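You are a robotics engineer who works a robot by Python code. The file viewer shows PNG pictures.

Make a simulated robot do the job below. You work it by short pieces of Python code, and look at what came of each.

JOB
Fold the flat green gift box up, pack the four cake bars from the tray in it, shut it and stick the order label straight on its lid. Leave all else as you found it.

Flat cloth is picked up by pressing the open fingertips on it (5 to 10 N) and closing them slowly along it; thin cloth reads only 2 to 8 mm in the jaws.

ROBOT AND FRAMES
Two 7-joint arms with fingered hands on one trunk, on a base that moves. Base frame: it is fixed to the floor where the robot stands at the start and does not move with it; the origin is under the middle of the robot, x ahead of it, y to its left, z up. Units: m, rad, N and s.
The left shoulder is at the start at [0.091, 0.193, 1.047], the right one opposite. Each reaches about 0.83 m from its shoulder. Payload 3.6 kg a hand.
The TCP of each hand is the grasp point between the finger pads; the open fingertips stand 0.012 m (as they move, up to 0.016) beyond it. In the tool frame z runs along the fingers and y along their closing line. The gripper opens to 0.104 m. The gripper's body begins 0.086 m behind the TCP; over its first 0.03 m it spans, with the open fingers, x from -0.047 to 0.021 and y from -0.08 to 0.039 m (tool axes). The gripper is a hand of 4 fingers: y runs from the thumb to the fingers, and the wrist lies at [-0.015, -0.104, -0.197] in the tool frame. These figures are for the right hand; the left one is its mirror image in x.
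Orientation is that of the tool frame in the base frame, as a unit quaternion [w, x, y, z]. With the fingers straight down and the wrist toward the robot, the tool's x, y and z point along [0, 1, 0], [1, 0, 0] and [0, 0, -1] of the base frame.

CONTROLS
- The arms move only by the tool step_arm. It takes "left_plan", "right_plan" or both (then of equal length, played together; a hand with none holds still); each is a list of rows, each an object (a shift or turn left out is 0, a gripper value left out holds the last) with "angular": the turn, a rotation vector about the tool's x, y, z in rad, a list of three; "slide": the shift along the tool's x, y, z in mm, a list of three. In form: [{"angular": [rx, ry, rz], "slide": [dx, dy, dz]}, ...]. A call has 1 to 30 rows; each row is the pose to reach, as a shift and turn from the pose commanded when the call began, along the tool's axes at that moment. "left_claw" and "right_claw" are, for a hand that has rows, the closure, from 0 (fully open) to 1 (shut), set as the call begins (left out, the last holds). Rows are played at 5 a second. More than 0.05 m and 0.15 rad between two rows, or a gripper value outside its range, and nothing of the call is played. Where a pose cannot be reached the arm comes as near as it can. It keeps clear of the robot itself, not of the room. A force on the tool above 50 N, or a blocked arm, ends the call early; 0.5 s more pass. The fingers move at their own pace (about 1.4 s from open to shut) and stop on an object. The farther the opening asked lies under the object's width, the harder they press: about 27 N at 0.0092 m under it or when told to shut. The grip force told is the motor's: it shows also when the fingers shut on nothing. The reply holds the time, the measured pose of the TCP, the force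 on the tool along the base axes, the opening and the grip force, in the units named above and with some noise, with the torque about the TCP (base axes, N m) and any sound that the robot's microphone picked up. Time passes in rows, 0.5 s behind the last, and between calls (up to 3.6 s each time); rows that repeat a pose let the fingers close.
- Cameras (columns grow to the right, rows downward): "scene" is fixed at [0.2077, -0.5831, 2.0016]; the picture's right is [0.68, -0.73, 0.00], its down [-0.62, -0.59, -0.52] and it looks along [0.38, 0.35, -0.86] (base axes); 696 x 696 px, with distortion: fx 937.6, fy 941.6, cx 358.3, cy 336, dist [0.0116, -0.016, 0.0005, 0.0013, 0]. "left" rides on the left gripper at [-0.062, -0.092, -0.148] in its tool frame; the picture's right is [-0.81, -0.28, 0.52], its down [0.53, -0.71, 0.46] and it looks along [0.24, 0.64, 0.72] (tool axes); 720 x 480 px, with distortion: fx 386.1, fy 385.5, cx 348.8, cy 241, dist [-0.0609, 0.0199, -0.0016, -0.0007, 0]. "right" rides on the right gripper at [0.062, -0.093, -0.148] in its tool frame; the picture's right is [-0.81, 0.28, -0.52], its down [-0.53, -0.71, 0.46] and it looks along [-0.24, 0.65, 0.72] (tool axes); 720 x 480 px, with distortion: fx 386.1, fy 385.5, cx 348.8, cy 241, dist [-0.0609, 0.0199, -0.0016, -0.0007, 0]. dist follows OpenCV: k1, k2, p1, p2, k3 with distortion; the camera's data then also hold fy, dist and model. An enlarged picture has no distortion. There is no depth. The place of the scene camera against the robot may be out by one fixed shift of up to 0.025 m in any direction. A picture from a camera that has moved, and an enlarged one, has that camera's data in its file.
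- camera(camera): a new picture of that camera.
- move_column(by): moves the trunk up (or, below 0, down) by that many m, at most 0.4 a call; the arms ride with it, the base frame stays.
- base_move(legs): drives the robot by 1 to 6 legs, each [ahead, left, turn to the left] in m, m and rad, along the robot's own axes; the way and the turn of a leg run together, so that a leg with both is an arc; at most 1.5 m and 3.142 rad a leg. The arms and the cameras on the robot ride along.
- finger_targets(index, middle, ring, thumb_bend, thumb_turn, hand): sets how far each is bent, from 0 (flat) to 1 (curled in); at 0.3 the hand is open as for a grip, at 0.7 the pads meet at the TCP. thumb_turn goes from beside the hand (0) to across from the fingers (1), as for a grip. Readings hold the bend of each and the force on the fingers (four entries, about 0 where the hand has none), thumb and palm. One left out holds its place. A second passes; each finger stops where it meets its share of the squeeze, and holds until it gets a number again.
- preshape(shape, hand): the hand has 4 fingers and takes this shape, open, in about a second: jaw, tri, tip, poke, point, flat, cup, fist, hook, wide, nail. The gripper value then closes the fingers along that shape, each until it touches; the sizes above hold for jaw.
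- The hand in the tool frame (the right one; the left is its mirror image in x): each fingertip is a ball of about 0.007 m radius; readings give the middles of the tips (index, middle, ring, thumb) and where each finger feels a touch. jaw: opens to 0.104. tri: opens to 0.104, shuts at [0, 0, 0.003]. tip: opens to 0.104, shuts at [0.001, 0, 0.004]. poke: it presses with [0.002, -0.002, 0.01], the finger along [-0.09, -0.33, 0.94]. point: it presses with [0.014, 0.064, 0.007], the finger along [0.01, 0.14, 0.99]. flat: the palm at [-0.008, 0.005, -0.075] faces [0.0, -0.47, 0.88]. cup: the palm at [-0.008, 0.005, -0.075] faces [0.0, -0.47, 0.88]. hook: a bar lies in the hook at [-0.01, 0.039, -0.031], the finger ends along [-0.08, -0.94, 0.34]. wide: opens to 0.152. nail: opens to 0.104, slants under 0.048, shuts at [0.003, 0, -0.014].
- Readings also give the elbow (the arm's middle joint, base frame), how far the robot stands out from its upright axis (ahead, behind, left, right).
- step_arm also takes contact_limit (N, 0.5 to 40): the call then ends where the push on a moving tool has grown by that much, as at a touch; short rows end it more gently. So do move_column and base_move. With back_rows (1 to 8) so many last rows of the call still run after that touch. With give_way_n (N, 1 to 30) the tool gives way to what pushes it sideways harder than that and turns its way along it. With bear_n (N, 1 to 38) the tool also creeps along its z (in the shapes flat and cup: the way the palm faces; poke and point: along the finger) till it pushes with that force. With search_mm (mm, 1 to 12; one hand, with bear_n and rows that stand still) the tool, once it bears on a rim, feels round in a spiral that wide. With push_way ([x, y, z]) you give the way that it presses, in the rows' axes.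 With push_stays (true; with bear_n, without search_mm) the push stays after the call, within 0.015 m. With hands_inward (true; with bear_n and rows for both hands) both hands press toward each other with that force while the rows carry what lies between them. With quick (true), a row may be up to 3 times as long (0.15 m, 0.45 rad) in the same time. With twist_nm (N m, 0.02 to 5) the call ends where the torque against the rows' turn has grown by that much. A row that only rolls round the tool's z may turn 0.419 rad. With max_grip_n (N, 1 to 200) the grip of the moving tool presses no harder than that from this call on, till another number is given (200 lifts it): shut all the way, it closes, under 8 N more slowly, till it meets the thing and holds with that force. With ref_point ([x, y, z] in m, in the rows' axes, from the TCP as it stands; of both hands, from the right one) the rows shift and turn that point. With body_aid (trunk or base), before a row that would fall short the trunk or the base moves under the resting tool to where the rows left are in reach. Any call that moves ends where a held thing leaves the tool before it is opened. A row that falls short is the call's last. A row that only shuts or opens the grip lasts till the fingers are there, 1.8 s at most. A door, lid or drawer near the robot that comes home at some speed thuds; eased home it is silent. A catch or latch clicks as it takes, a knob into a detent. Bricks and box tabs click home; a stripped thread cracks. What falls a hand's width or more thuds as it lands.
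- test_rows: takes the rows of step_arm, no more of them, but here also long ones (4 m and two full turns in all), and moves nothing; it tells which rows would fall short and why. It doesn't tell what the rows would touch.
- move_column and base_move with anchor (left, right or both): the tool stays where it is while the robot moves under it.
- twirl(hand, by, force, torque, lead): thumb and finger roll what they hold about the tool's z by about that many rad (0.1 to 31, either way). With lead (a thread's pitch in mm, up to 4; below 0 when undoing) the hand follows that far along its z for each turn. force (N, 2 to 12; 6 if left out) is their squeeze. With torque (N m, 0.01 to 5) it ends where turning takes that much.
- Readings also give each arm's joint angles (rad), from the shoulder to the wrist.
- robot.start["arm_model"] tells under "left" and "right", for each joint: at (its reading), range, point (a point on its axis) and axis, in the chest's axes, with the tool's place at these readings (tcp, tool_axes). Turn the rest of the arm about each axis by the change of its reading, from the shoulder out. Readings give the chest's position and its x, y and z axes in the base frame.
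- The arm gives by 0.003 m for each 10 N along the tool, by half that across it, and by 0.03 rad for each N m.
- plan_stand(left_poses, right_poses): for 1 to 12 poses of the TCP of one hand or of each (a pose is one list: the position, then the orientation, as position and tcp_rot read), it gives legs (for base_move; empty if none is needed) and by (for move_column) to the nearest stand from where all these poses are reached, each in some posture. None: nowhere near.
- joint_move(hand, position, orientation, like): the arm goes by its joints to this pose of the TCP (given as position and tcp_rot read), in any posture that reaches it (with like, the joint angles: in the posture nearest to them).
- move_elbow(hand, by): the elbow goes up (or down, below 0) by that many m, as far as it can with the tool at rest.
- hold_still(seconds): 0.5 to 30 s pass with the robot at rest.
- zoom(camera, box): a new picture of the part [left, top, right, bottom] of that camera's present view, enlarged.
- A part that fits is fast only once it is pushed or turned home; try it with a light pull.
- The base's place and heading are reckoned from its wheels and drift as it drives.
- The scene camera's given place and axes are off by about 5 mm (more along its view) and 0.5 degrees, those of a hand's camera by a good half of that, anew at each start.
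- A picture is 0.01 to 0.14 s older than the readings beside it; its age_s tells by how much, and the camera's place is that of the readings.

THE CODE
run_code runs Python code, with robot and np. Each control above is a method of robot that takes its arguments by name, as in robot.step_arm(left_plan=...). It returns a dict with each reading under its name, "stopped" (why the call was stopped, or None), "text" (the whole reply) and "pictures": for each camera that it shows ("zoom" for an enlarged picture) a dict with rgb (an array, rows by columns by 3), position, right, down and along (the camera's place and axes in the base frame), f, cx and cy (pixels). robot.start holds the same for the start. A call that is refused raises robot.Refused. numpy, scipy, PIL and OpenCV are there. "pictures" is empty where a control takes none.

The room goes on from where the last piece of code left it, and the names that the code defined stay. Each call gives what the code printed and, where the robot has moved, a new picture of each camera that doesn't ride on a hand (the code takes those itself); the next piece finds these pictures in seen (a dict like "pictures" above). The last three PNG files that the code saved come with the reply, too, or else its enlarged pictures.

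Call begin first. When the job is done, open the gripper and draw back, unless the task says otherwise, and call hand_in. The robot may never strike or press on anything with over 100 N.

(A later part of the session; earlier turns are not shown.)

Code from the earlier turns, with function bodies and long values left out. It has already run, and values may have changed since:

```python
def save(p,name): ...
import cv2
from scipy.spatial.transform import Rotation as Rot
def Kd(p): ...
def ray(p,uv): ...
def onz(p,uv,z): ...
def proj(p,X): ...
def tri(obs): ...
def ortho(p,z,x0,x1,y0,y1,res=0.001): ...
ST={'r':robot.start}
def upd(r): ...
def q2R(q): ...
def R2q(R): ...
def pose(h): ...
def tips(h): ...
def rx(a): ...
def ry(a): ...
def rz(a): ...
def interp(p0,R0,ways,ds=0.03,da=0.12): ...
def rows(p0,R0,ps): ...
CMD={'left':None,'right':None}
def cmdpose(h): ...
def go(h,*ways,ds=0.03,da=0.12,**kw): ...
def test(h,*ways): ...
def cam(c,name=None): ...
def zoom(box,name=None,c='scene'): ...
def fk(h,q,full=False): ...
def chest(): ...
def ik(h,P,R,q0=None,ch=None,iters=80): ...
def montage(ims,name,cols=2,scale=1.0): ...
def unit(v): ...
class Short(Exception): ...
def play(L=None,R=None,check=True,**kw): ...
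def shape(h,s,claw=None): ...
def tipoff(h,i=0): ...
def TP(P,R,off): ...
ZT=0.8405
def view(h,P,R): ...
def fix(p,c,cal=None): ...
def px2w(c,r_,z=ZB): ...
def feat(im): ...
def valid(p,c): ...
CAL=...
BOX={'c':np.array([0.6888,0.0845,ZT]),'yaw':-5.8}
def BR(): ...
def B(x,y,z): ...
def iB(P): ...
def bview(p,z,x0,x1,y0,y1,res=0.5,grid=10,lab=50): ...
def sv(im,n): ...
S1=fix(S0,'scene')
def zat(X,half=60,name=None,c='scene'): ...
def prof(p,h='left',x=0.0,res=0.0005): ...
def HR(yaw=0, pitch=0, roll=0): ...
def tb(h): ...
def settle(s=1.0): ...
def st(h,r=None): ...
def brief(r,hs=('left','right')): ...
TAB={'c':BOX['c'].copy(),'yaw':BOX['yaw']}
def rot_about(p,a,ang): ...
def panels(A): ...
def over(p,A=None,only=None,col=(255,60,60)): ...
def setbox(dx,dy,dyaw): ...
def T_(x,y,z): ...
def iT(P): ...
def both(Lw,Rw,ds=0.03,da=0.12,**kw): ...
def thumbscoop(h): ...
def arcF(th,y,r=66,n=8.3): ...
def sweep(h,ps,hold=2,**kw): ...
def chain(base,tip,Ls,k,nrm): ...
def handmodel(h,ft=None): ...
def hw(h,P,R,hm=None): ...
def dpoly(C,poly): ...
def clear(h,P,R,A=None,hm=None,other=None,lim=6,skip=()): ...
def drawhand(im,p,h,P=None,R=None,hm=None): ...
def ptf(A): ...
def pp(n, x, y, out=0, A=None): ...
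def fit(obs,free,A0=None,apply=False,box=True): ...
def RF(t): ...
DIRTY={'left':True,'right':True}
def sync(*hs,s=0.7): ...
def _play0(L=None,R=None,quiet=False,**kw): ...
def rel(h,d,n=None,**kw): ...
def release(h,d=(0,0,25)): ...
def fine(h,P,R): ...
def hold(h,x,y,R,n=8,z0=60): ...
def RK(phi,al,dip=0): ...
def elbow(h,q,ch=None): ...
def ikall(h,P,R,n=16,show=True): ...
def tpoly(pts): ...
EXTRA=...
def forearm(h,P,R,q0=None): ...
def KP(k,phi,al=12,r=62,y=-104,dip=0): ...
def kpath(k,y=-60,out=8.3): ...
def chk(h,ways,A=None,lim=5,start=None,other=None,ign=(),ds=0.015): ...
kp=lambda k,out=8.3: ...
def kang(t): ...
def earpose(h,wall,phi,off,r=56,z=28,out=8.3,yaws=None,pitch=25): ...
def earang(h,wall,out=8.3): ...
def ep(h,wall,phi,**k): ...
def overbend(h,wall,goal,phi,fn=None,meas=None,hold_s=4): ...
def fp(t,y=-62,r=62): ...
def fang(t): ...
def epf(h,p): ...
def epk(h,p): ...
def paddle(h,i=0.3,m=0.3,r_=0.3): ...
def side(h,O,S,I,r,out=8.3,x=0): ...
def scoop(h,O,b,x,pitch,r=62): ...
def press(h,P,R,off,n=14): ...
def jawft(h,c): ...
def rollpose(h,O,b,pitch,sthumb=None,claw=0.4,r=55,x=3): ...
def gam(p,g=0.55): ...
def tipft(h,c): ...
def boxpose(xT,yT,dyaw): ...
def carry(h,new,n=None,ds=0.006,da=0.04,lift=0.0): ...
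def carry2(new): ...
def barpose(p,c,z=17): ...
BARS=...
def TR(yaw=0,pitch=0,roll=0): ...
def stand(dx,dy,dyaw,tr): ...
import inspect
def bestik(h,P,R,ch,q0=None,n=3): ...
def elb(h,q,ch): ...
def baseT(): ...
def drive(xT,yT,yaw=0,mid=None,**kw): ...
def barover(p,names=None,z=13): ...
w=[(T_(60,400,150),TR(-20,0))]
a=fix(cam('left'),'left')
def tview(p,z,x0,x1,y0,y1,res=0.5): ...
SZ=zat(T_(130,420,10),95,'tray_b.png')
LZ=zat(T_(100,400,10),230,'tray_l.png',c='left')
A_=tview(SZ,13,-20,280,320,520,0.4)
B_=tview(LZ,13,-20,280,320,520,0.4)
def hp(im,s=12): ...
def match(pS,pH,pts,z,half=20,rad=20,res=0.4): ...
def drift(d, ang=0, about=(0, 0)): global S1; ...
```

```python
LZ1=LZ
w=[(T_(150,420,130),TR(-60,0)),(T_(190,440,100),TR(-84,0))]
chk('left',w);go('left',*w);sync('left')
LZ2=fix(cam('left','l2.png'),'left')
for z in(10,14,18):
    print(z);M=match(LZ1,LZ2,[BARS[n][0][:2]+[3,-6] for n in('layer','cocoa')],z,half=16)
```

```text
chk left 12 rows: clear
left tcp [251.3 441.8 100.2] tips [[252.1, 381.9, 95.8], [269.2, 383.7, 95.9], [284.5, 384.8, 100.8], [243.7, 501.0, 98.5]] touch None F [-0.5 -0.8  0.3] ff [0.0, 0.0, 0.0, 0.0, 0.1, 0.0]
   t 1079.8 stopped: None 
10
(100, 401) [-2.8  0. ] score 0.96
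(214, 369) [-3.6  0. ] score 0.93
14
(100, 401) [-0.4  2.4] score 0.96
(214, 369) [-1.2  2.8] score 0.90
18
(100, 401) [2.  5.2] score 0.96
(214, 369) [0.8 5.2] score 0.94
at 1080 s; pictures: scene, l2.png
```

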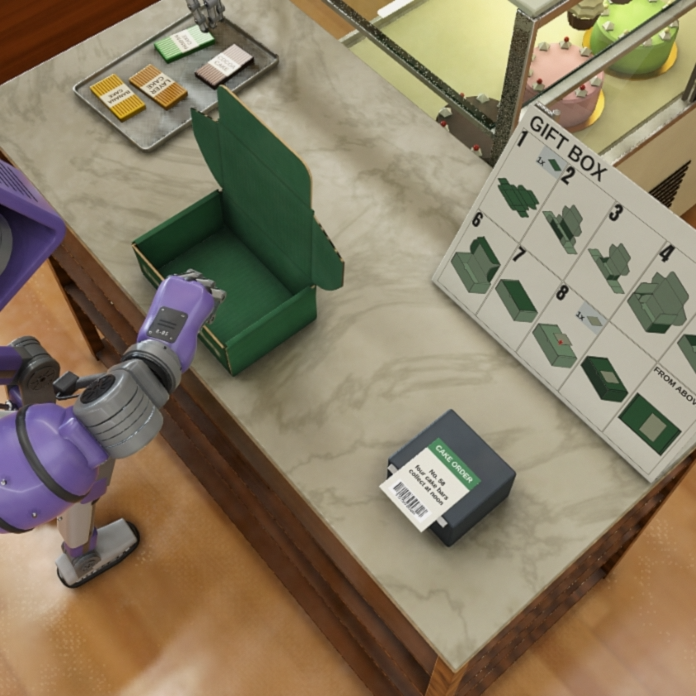

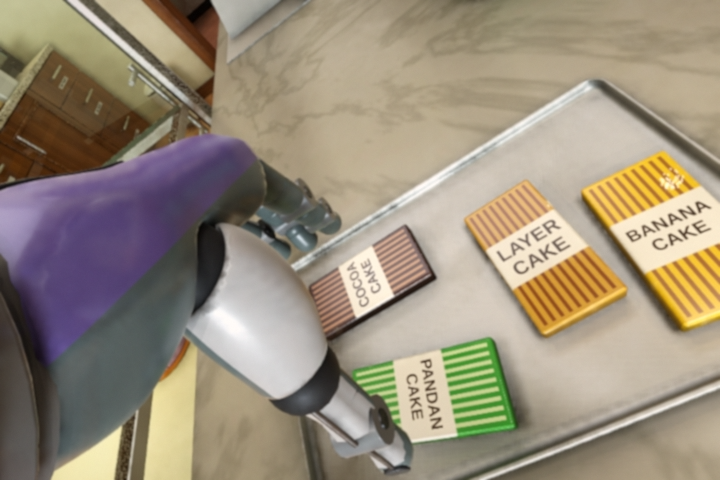

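```python
M=match(SZ,LZ2,[BARS[n][0][:2] for n in('layer','cocoa','banana')],13,half=16)
drift((2.0,-5.8))
def barpick(n,yaw,z,dl=0):
    c,a=BARS[n];R=TR(yaw);P=T_(c[0],c[1],z)-R[:,0]*(0.0015+dl/1000);return P,R
shape('left','tri',0.45);settle(1.0)
yaw=BARS['cocoa'][1]-90
go('left',barpick('cocoa',yaw,60),barpick('cocoa',yaw,36),ds=0.015);sync('left')
print(np.round(iT(tips('left')),1),ST['r']['left_fingertips'])
a=fix(cam('left'),'left');b=zat(T_(210,380,20),60,'s_pick.png');sv(barover(a),'l_pick.png')
```

```text
(97, 407) [ 1.6 -4.8] score 0.95
(211, 375) [ 2.  -5.6] score 0.86
(32, 431) [ 1.2 -4.4] score 0.86
left tri [[-0.0093, 0.0357, 0.0036], [0.009, 0.0348, 0.004], [0.0252, -0.007, -0.0555], [-0.0002, -0.0369, 0.0033]] [0.48, 0.48, 0.95, 0.48, 1.0]
left tcp [268.4 380.4  36.6] tips [[263.3, 343.9, 33.1], [281.4, 346.9, 32.7], [292.5, 390.4, 92.1], [264.0, 417.0, 33.2]] touch None F [-0.5 -0.4  0.1] ff [0.0, 0.0, 0.0, 0.0, 0.0, 0.0]
   t 1086.5 stopped: None 
[[204.1 341.5  33.2]
 [222.2 344.5  32.8]
 [233.5 387.9  92.2]
 [205.1 414.7  33.3]] [[-0.0093, 0.0357, 0.0036], [0.009, 0.0348, 0.004], [0.0252, -0.007, -0.0555], [-0.0002, -0.0369, 0.0033]]
at 1087 s; pictures: scene, s_pick.png, l_pick.png
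```

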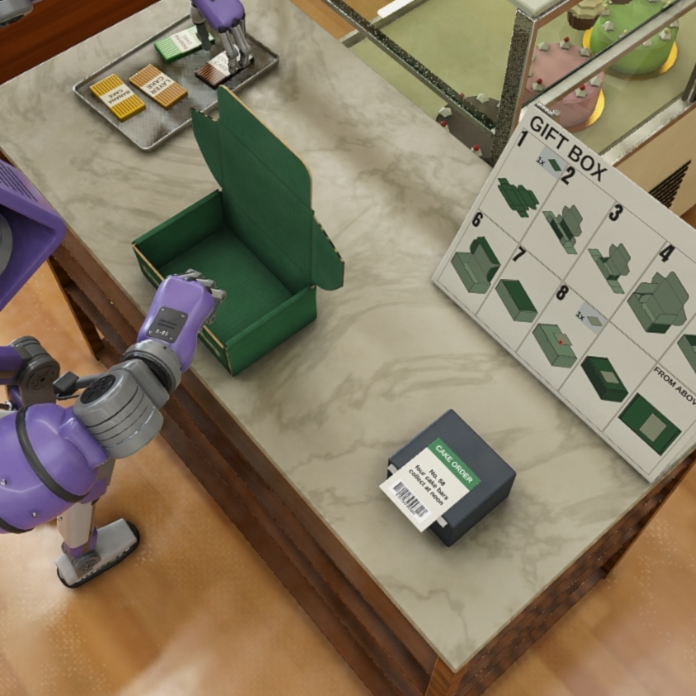

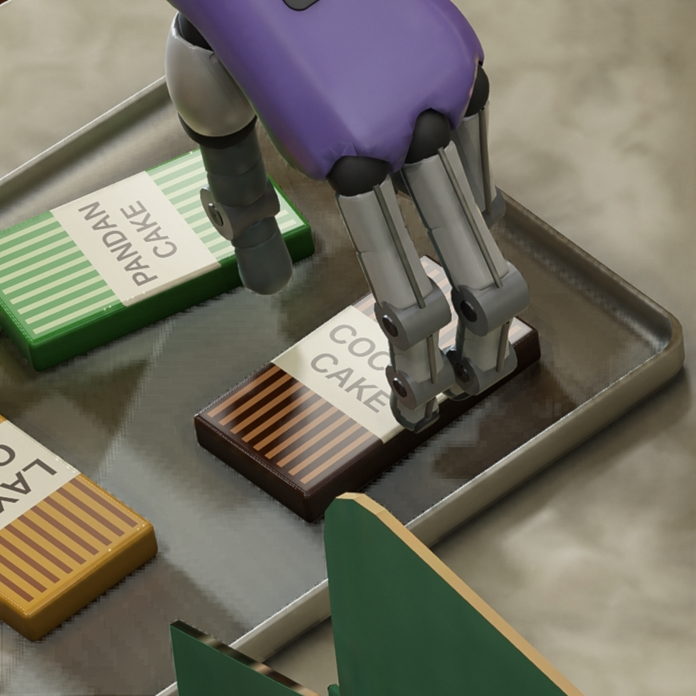

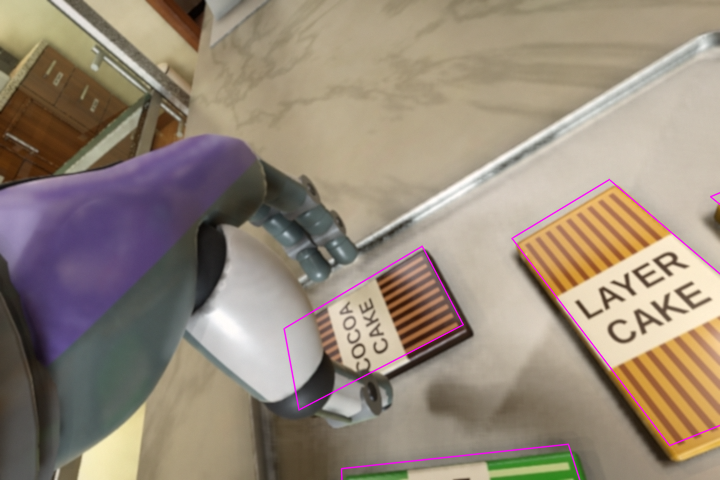

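```python
def trel(h,d,**kw):
    p,R=cmdpose(h);return go(h,(p+rz(TAB['yaw'])@np.array(d)/1000.,R),**kw)
def tt(h): return np.round(iT(tips(h)),1).tolist()
trel('left',(1,0,-16),ds=0.006,quiet=True);sync('left');print(tt('left'))
r=trel('left',(0,0,-10),ds=0.0015,contact_limit=2.0,quiet=True);print(r['stopped'],tt('left'),r['left_wrist_force'],r['left_finger forces'])
```

```text
[[204.9, 338.0, 15.8], [222.9, 340.9, 15.4], [234.3, 384.4, 74.8], [205.8, 411.2, 15.9]]
stopped in row 6 (left hand): the force on the tool changed by as much as was asked; the commanded pose now lies on the row's line, as far along as the tool got [[203.8, 337.9, 10.3], [221.8, 340.8, 9.9], [233.2, 384.3, 69.3], [204.7, 411.1, 10.4]] [-0.9, 0.4, -0.3] [0.0, 0.1, 0.0, 0.0, 0.1, 0.0]
at 1091 s; pictures: scene
```

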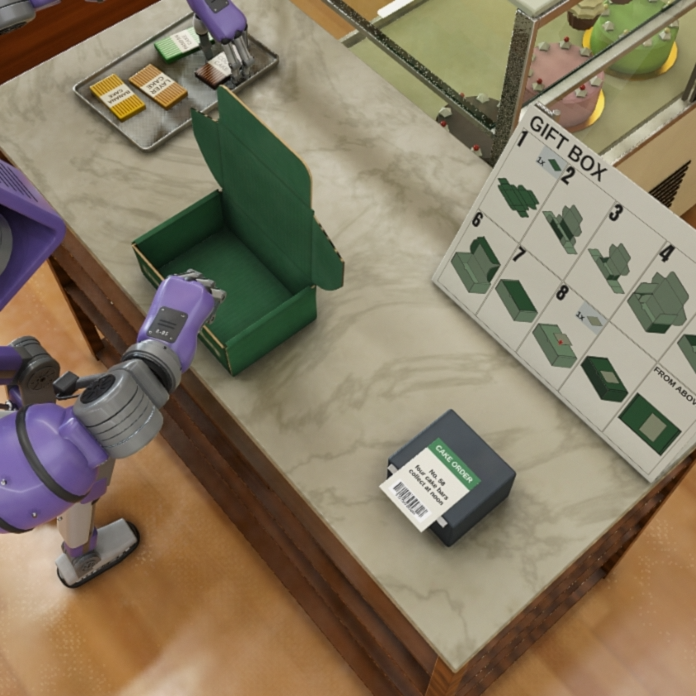

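```python
sync('left');print(tt('left'))
r=play(L=[cmdpose('left')]*10,left_claw=1.0,max_grip_n=5,check=False,quiet=True);r=settle(1.0)
print(tt('left'),r['left_opening'],r['left_gripper_force'],r['left_finger forces'],r['left_mean force'],r.get('left_touch'))
a=fix(cam('left'),'left');b=zat(T_(210,380,10),45,'s_pick.png');sv(barover(a),'l_pick.png')
```

```text
[[203.7, 338.0, 10.2], [221.8, 340.9, 9.8], [233.2, 384.4, 69.2], [204.7, 411.2, 10.3]]
[[203.6, 345.0, 9.5], [220.6, 346.3, 9.6], [233.1, 381.8, 77.8], [205.9, 405.8, 10.8]] 0.0459 5.3 [2.7, 2.4, 0.0, 0.0, 5.8, 0.0] [-0.21, 0.17, 0.34] [[-0.0088, 0.024, 0.0031], [0.0089, 0.0242, 0.004], None, [-0.0006, -0.0269, 0.0041]]
at 1094 s; pictures: scene, s_pick.png, l_pick.png
```

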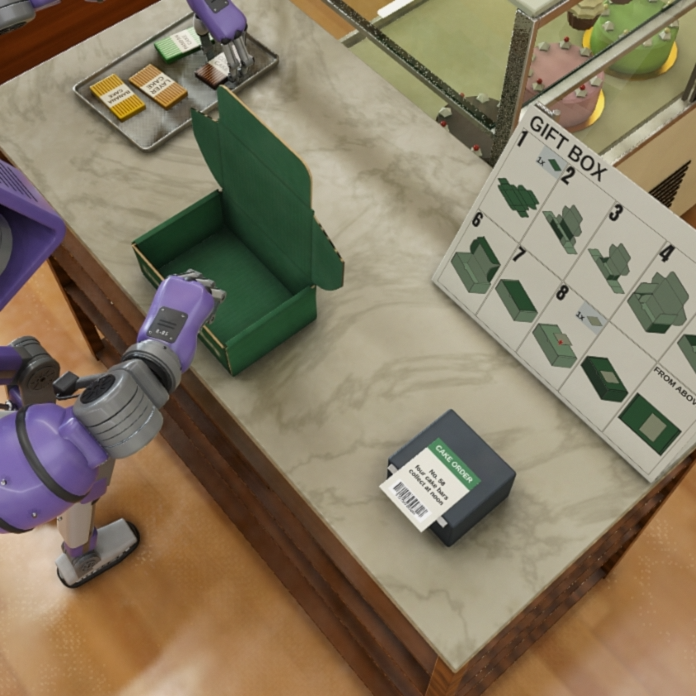

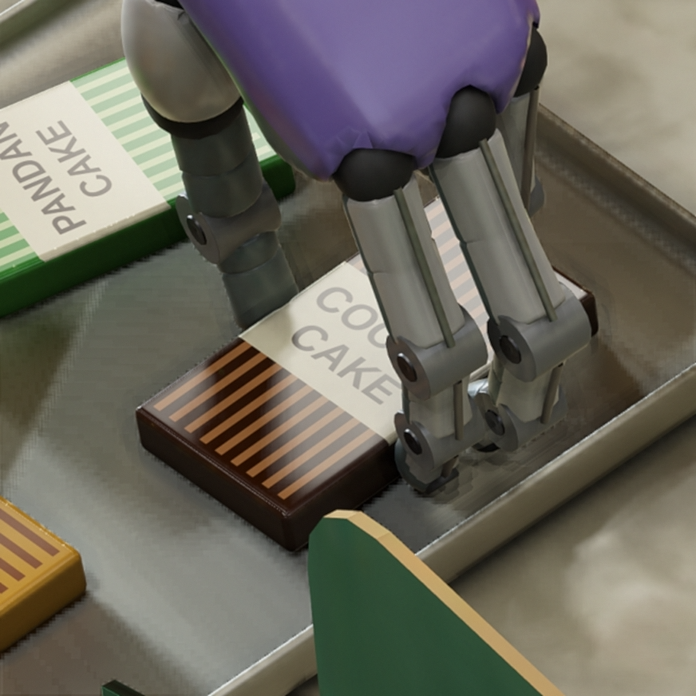

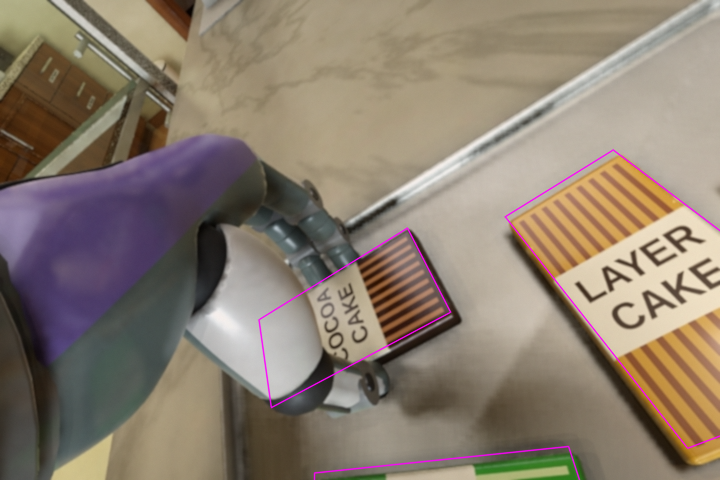

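```python
trel('left',(0,0,25),ds=0.006,quiet=True);r=settle(0.7);print(r['left_opening'],r['left_gripper_force'],r['left_finger forces'],r['left_mean force'])
w=[(T_(200,385,90),TR(-84)),(T_(120,400,120),TR(-42)),(T_(40,400,130),TR(0))]
chk('left',w);r=go('left',*w,ds=0.02,da=0.08);sync('left');print(r['left_opening'],r['left_gripper_force'],r['left_finger forces'])
a=fix(cam('left','l_hold.png'),'left');b=zat(T_(40,400,120),70,'s_hold.png')
```

```text
0.0459 4.7 [2.6, 2.5, 0.1, 0.0, 5.1, 0.0] [0.2, 0.16, -0.28]
chk left 20 rows: clear
left tcp [100.7 401.6 131.2] tips [[129.5, 393.1, 127.0], [130.0, 410.2, 127.1], [95.8, 426.5, 195.2], [69.3, 402.1, 128.1]] touch [[125.1, 393.3, 126.6], [124.8, 411.1, 127.9], None, [74.8, 401.8, 127.2]] F [ 0.3  0.8 -0.9] ff [2.6, 2.3, 0.0, 0.0, 5.1, 0.0]
   t 1101.6 stopped: None 
0.0459 5.1 [2.6, 2.3, 0.0, 0.0, 5.1, 0.0]
at 1102 s; pictures: scene, l_hold.png, s_hold.png
```

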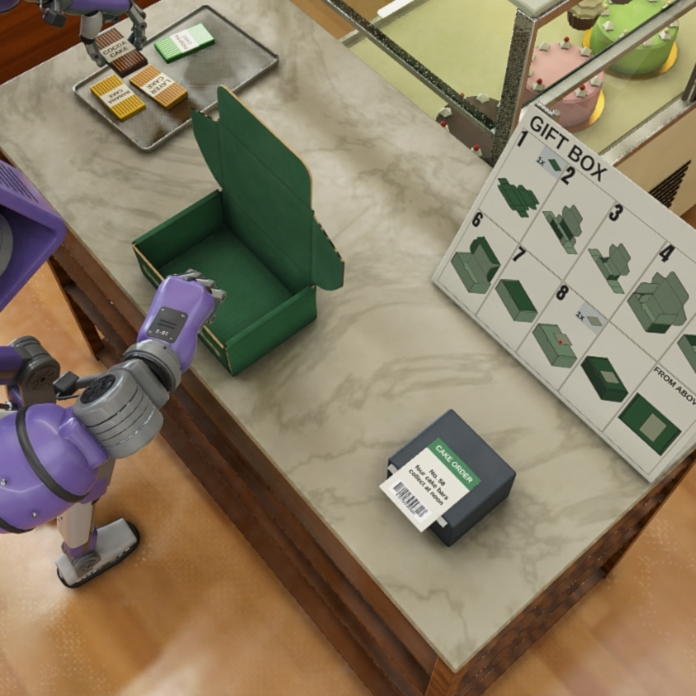

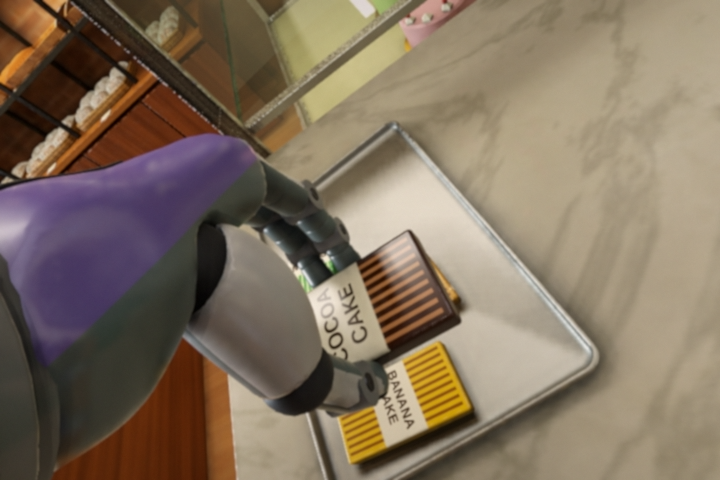

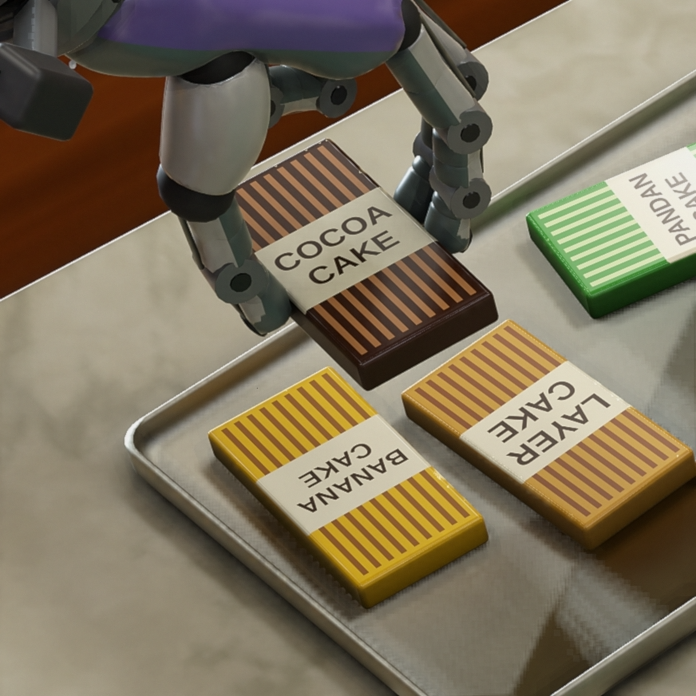

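```python
def inhand(p,uvs,h='left',zt=0.5):
    P,R=pose(h);out=[]
    for uv in uvs:
        o,v=ray(p,uv);o=R.T@(o-P);v=R.T@v;out.append((o+v*(zt/1000-o[2])/v[2])*1000)
    return np.round(out,1)
print(inhand(b,[(328,139),(490,291),(365,361)]));print(inhand(a,[(411,231),(459,318)]))
r=drive(-547,24,mid=(-547,249));print(r['left_opening'],np.round(iB(pose('left')[0])))
w=[(B(-20,100,135),HR(0))]
chk('left',w);r=go('left',*w,ds=0.02);sync('left')
a=fix(cam('left'),'left');SB=zat(B(0,0,60),130,'s_box.png');sv(over(a,only=['base','F','K','Ol','Or','Il','Ir','Lid','Dr']),'l_box.png')
```

```text
[[ 42.   19.4   0.5]
 [-47.7  21.    0.5]
 [-48.6 -25.    0.5]]
[[-48.4  18.8   0.5]
 [-49.4 -29.9   0.5]]
drive [[-0.129, -0.007, 0.0], [0.003, -0.225, 0.015]] None None
(array([-543.8464,   17.4024]), np.float64(-0.3879441874128906))
0.0459 [-25. 167. 131.]
chk left 5 rows: clear
left tcp [-21.7 101.1 134.4] tips [[7.1, 92.7, 130.1], [7.6, 109.8, 130.3], [-26.6, 125.7, 198.5], [-53.1, 101.5, 131.3]] touch [[1.9, 91.7, 130.1], [2.4, 111.2, 130.9], None, [-47.9, 100.5, 131.5]] F [0.1 0.8 0.8] ff [2.7, 2.3, 0.1, 0.1, 4.9, 0.0]
   t 1107.8 stopped: None
at 1108 s; pictures: scene, s_box.png, l_box.png
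```

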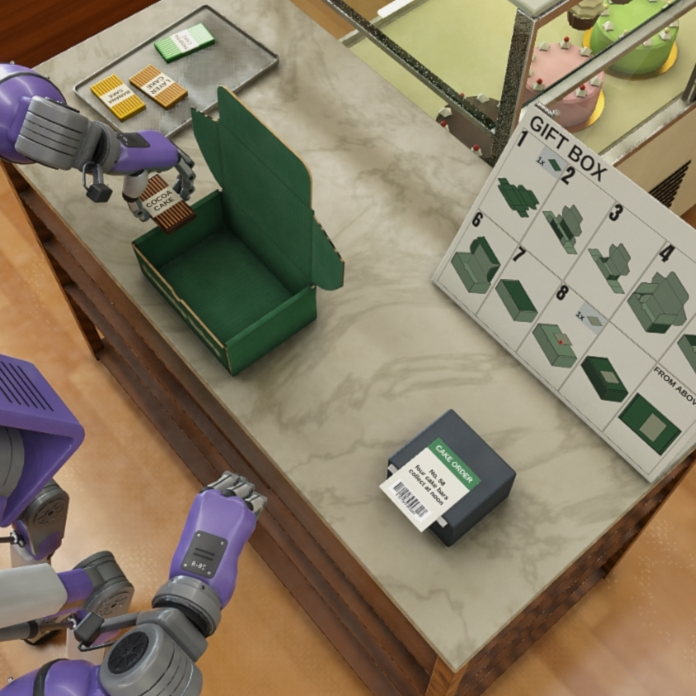

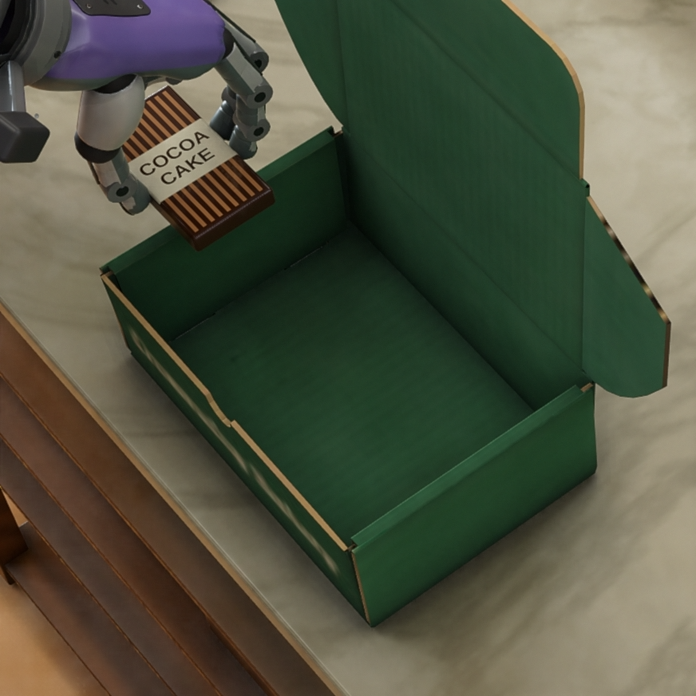

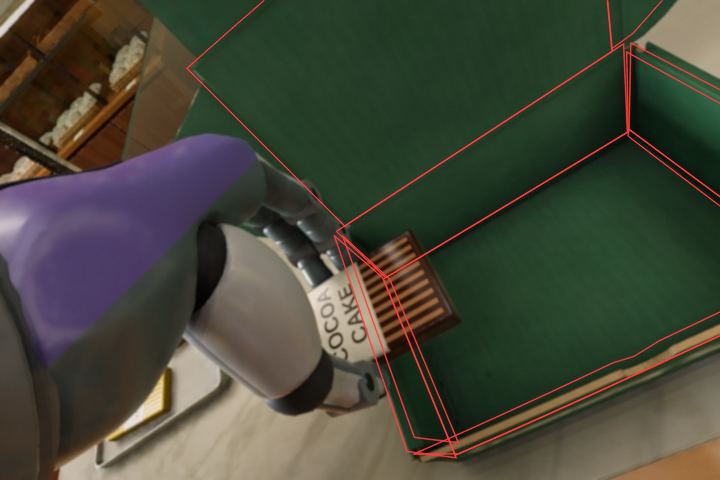

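```python
print(inhand(SB,[(169,84),(271,190),(196,237)]))
z1=zat(B(72,-104,60),70,None,c='left');z2=zat(B(-72,104,70),70,None,c='left')
montage([over(z1,only=['base','K','Or','Ir']),over(z2,only=['F','Ol','Il']),gam(z1) if False else z1,z2],'z.png')
sv(over(SB,only=['base','F','K','Ol','Or','Il','Ir','Lid','Dr']),'s_box.png')
```

```text
[[ 49.2  26.5   0.5]
 [-43.   26.4   0.5]
 [-42.9 -19.9   0.5]]
at 1108 s; pictures: z.png, s_box.png
```

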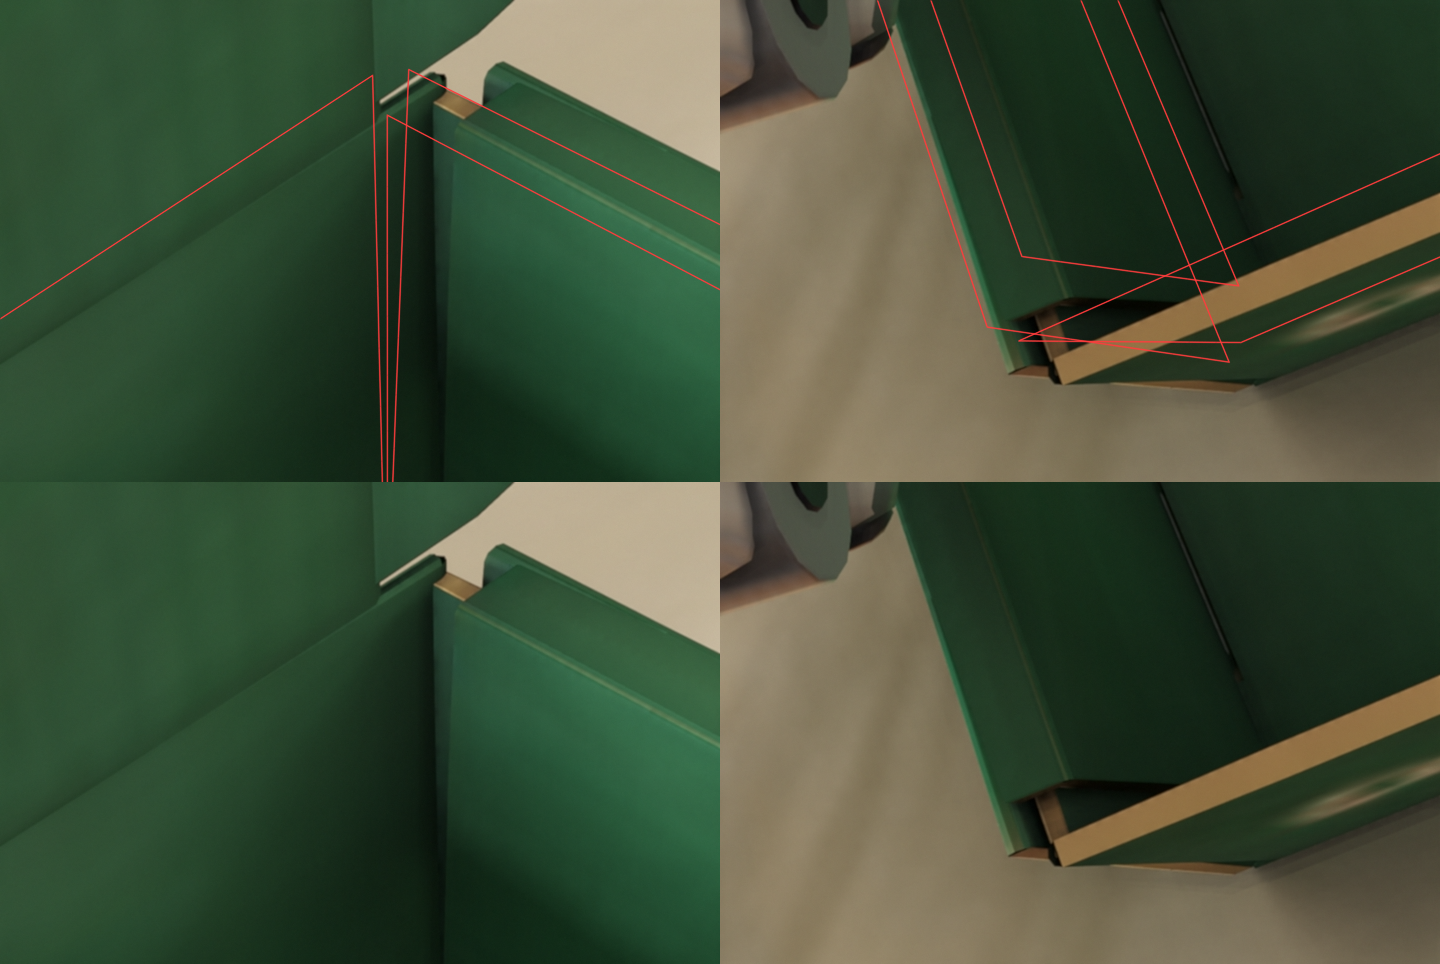

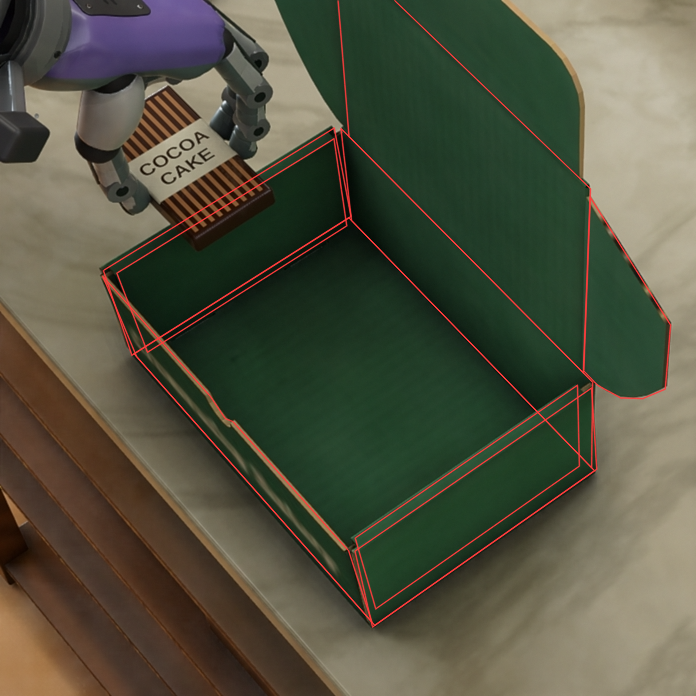

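```python
x=fit([(z2,(338,369),'F',-151.5,109.5),(z1,(441,79),'K',152,-109.5),(z1,(378,115),'K',152,-102)],[])
def boxdrift(x):
    d=rz(BOX['yaw']-TAB['yaw'])@[x[0],x[1],0];drift(d[:2],x[2],iT(BOX['c'])[:2])
boxdrift(x)
sv(over(a,only=['base','F','K','Ol','Or','Il','Ir','Lid','Dr']),'l_box.png')
for xx in(4,8,12): print(xx,clear('left',B(xx,-44,14),HR(0),lim=12))
chk('left',[(B(0,-44,120),HR(0)),(B(6,-44,25),HR(0))])
```

```text
box [-5.  -3.1 -0.6] {} res mm [-0.5  0.5 -0.1 -0.7  0.1 -0.3]
4 [('f02', 'base', 0.2), ('f11', 'base', 11.4), ('f12', 'base', 0.3), ('t2', 'base', 1.5), ('f10', 'K', 9.6), ('f11', 'K', 10.1), ('f02', 'table', 2.7), ('f12', 'table', 2.8), ('t2', 'table', 4.0)]
8 [('f02', 'base', 0.2), ('f11', 'base', 11.4), ('f12', 'base', 0.3), ('t2', 'base', 1.5), ('f10', 'K', 5.6), ('f11', 'K', 6.1), ('f02', 'table', 2.7), ('f12', 'table', 2.8), ('t2', 'table', 4.0)]
12 [('f02', 'base', 0.2), ('f11', 'base', 11.4), ('f12', 'base', 0.3), ('t2', 'base', 1.5), ('f10', 'K', 1.6), ('f11', 'K', 2.1), ('f12', 'K', 11.9), ('f02', 'table', 2.7), ('f12', 'table', 2.8), ('t2', 'table', 4.0)]
chk left 18 rows: clear
at 1108 s; pictures: l_box.png
```

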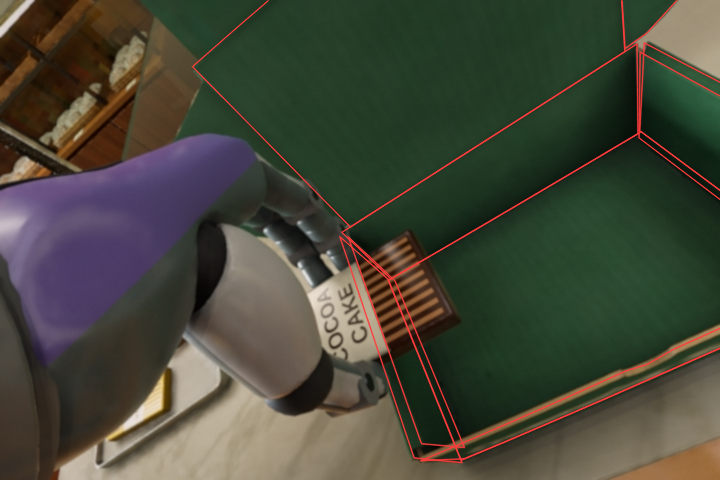

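```python
go('left',(B(0,-46,125),HR(0)),ds=0.02,quiet=True)
go('left',(B(4,-46,60),HR(0)),(B(4,-46,26),HR(0)),ds=0.012,quiet=True);sync('left');st('left')
go('left',(B(4,-46,22),HR(0)),quiet=True)
r=go('left',(B(4,-46,10),HR(0)),ds=0.0015,contact_limit=2.0);print(r['left_opening'])
a=fix(cam('left'),'left');SB=zat(B(0,0,40),100,'s_box.png');sv(over(a,only=['base','F','K','Ol','Or','Il','Ir','Lid','Dr']),'l_box.png')
```

```text
left tcp [  3.3 -47.8  25.4] tips [[32.0, -56.5, 21.2], [32.7, -39.4, 21.2], [-1.2, -22.4, 89.3], [-28.1, -47.2, 22.4]] touch [[28.0, -56.3, 21.9], [27.6, -38.4, 21.8], None, [-22.6, -47.3, 22.2]] F [ 0.4  0.3 -0.1] ff [2.5, 2.3, 0.0, 0.1, 5.0, 0.0]
left tcp [  4.9 -45.7  14.5] tips [[33.6, -54.3, 10.1], [34.3, -36.3, 11.0], [0.5, -20.9, 78.6], [-26.5, -45.1, 11.6]] touch [[28.8, -54.9, 10.1], [28.7, -37.0, 10.9], None, [-22.0, -45.4, 10.4]] F [-0.2 -0.5  0.7] ff [2.6, 2.4, 0.0, 0.1, 5.4, 0.1]
   t 1116.1 stopped: stopped in row 8 (left hand): the force on the tool changed by as much as was asked; the commanded pose now li 
0.0459
at 1116 s; pictures: scene, s_box.png, l_box.png
```

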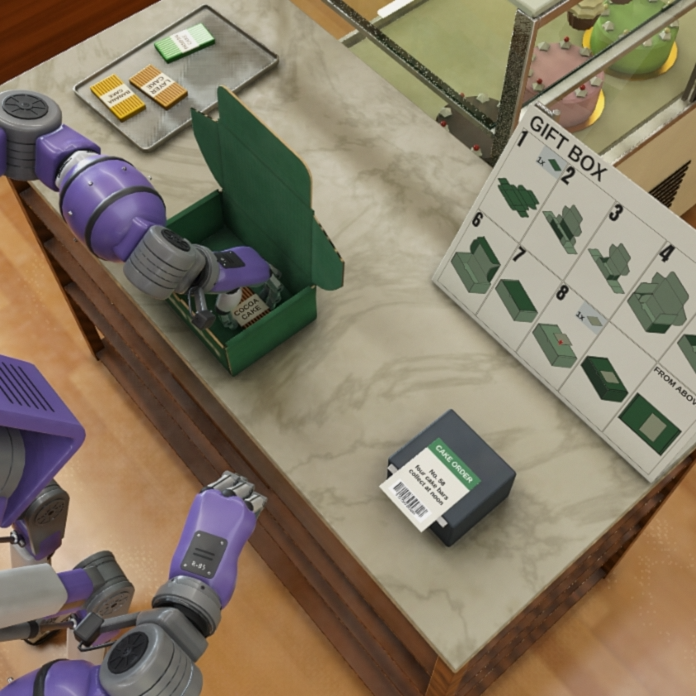

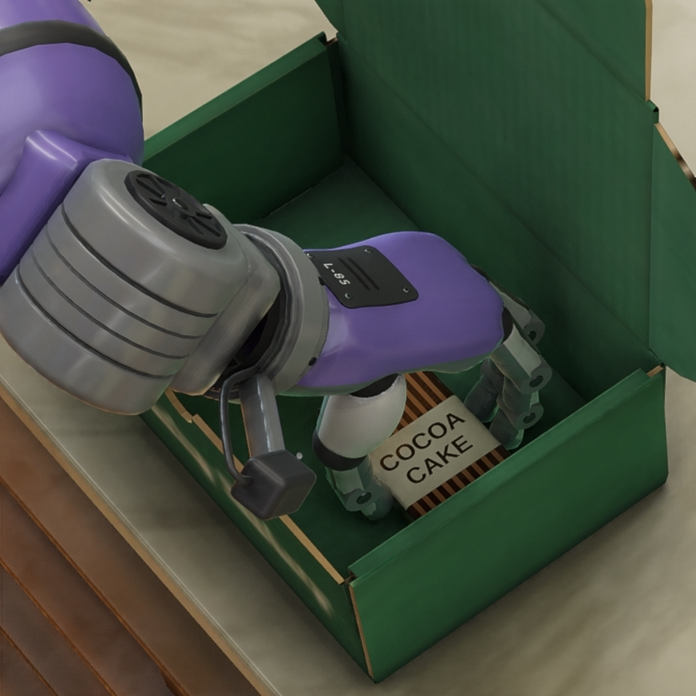

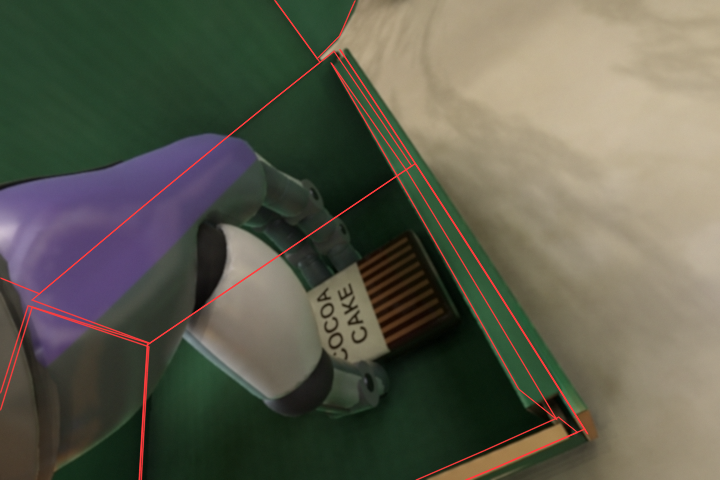

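```python
def putdown_release(claw=0.47):
    sync('left')
    play(L=[cmdpose('left')]*6,left_claw=claw,check=False,quiet=True);settle(0.5);st('left')
    rel('left',(0,0,20),ds=0.005,quiet=True);rel('left',(-4,0,95),ds=0.02,quiet=True)
putdown_release()
go('left',(B(-20,60,135),HR(0)),quiet=True);sync('left')
a=fix(cam('left'),'left');sv(over(a,only=['base','F','K','Ol','Or','Il','Ir','Lid','Dr']),'l_box.png')
go('left',(B(-30,150,135),HR(0)),quiet=True)
r=drive(-417,254,mid=(-544,254))
w=[(T_(120,440,130),TR(-45,0)),(T_(180,480,100),TR(-90,0))]
chk('left',w);go('left',*w);sync('left')
SZ=zat(T_(130,420,10),95,'tray_b.png');LZ2=fix(cam('left'),'left');sv(barover(LZ2),'l2.png')
M=match(SZ,LZ2,[BARS[n][0][:2] for n in('layer','pandan','banana')],13,half=16,rad=25)
```

```text
left tcp [  5.  -45.7  14.5] tips [[37.9, -55.0, 10.2], [37.7, -36.5, 10.1], [0.6, -20.9, 78.6], [-30.9, -45.4, 11.3]] touch None F [-0.2  0.2 -0.3] ff [0.0, 0.3, 0.0, 0.0, 0.0, 0.1]
drive [[-0.004, 0.238, 0.0], [0.127, -0.0, 0.0]] None None
(array([-418.0469,  260.4011]), np.float64(0.2988317180131199))
chk left 16 rows: clear
left tcp [238.5 480.3  99.5] tips [[229.1, 445.8, 96.1], [247.6, 445.8, 96.0], [263.5, 487.6, 154.1], [238.1, 515.0, 96.3]] touch None F [ 1.  -0.7  0.1] ff [0.0, 0.1, 0.0, 0.0, 0.0, 0.0]
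   t 1132.9 stopped: None 
(97, 407) [ 0.2 -3. ] score 0.92
(192, 465) [ 1.  -2.2] score 0.85
(32, 431) [-0.2 -2.6] score 0.90
at 1134 s; pictures: scene, l_box.png, tray_b.png, l2.png
```

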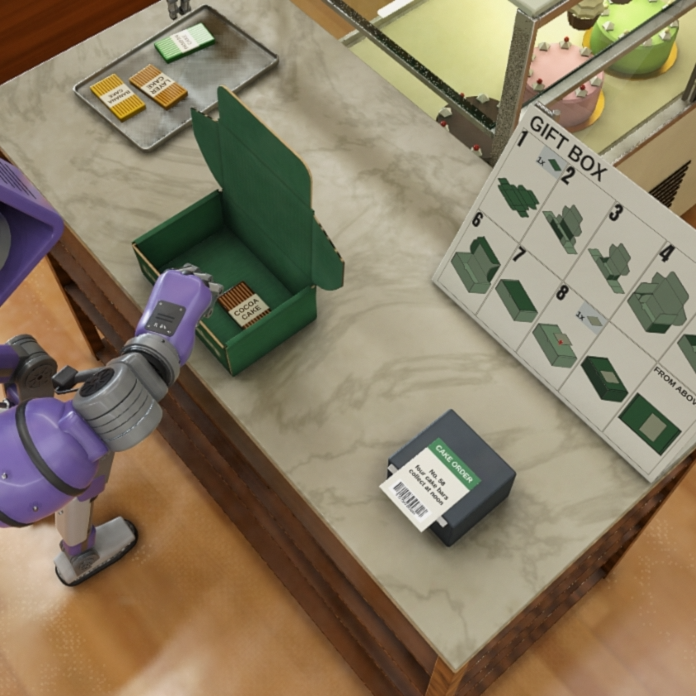

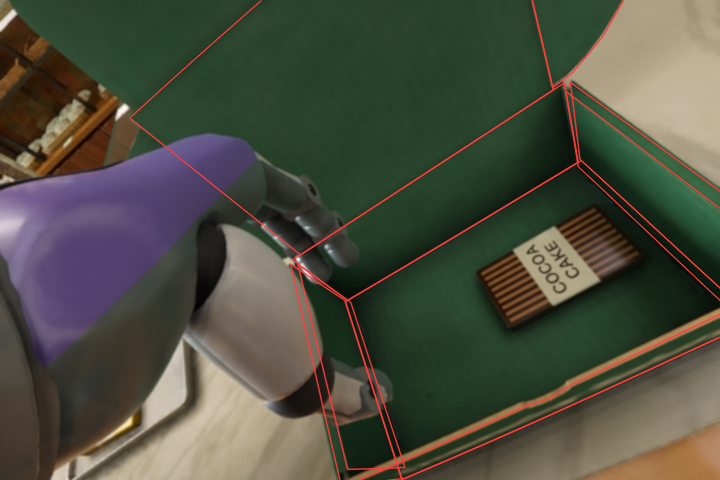

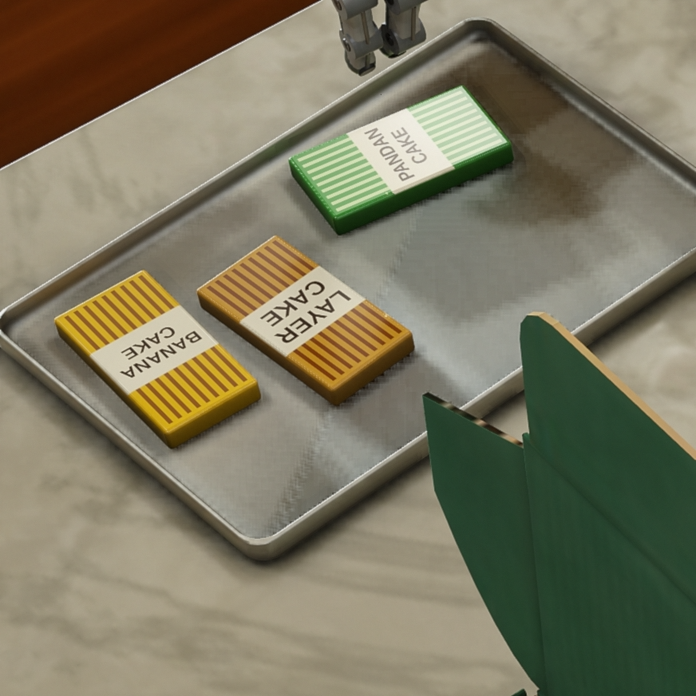

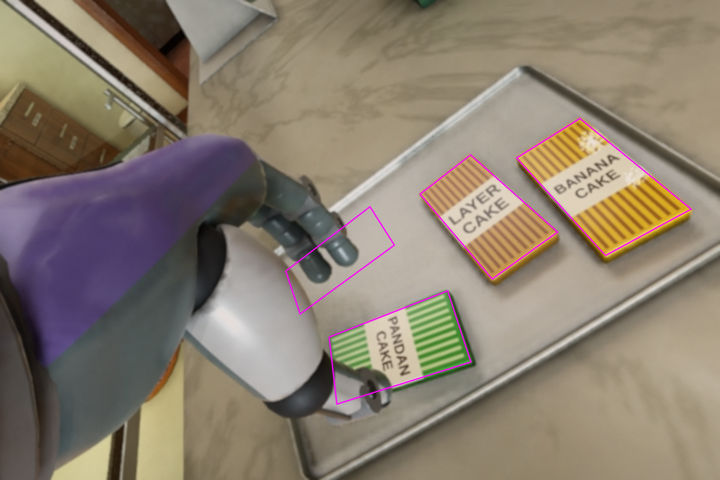

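```python
del BARS['cocoa']
def approach(n,yaw,dy=0,dx=0,claw=0.48):
    P,R=barpick(n,yaw,50);P=P+R[:,1]*dy/1000+R[:,0]*dx/1000
    go('left',(P,R),ds=0.015,left_claw=claw,quiet=True);sync('left')
    P=P-[0,0,0.022];go('left',(P,R),ds=0.008,quiet=True);sync('left',s=1.0);fine('left',P,R);sync('left');print(np.round(iT(pose('left')[0]),1),np.round(iT(P),1),tt('left'))
    return P,R
P,R=approach('pandan',BARS['pandan'][1]-90,dy=1.5,dx=1.5)
a=fix(cam('left'),'left');b=zat(T_(192,465,20),50,'s_pick.png');sv(barover(a),'l_pick.png')
```

```text
[191.5 463.3  27.4] [191.7 463.9  28. ] [[177.0, 430.6, 24.0], [195.2, 427.8, 23.8], [217.6, 466.7, 81.9], [196.3, 497.7, 24.2]]
at 1139 s; pictures: scene, s_pick.png, l_pick.png
```

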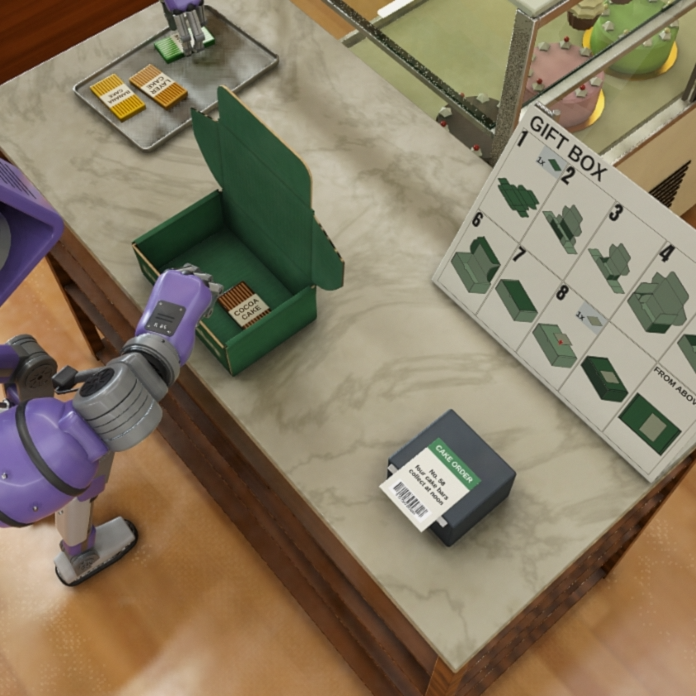

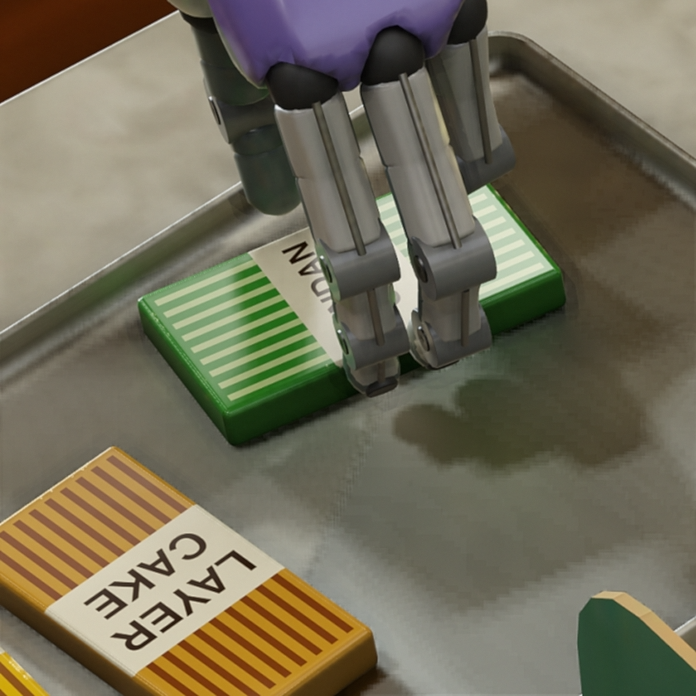

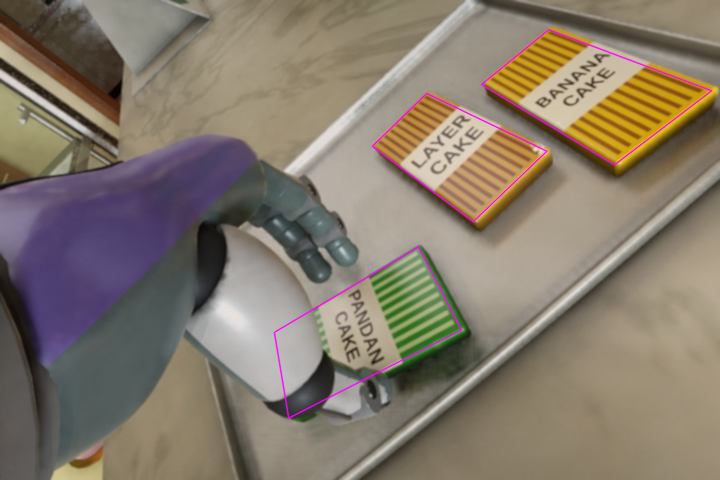

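```python
def downgrip():
    r=trel('left',(0,0,-17),ds=0.0015,contact_limit=2.0,quiet=True);sync('left');print(r['stopped'] and r['stopped'][:40],tt('left'),r['left_finger forces'])
    z=iT(tips('left'))[[0,1,3],2]
    if z.max()>12.0: print('HIGH - not gripping');return False
    r=play(L=[cmdpose('left')]*10,left_claw=1.0,max_grip_n=5,check=False,quiet=True);r=settle(1.0)
    print(tt('left'),r['left_opening'],r['left_gripper_force'],r['left_finger forces'],r['left_mean force'],r.get('left_touch'));return True
trel('left',(0.3,1.8,0),quiet=True)
if downgrip():
    trel('left',(0,0,25),ds=0.006,quiet=True);r=settle(0.7);print(r['left_opening'],r['left_gripper_force'],r['left_finger forces'],r['left_mean force'])
a=fix(cam('left'),'left');b=zat(T_(192,465,20),50,'s_pick.png');sv(barover(a),'l_pick.png')
```

```text
stopped in row 11 (left hand): the force [[175.2, 432.3, 12.4], [193.5, 429.4, 12.4], [215.3, 468.0, 70.8], [194.6, 499.3, 13.1]] [0.1, 1.9, 0.0, 0.1, 0.0, 0.0]
HIGH - not gripping
at 1143 s; pictures: scene, s_pick.png, l_pick.png
```

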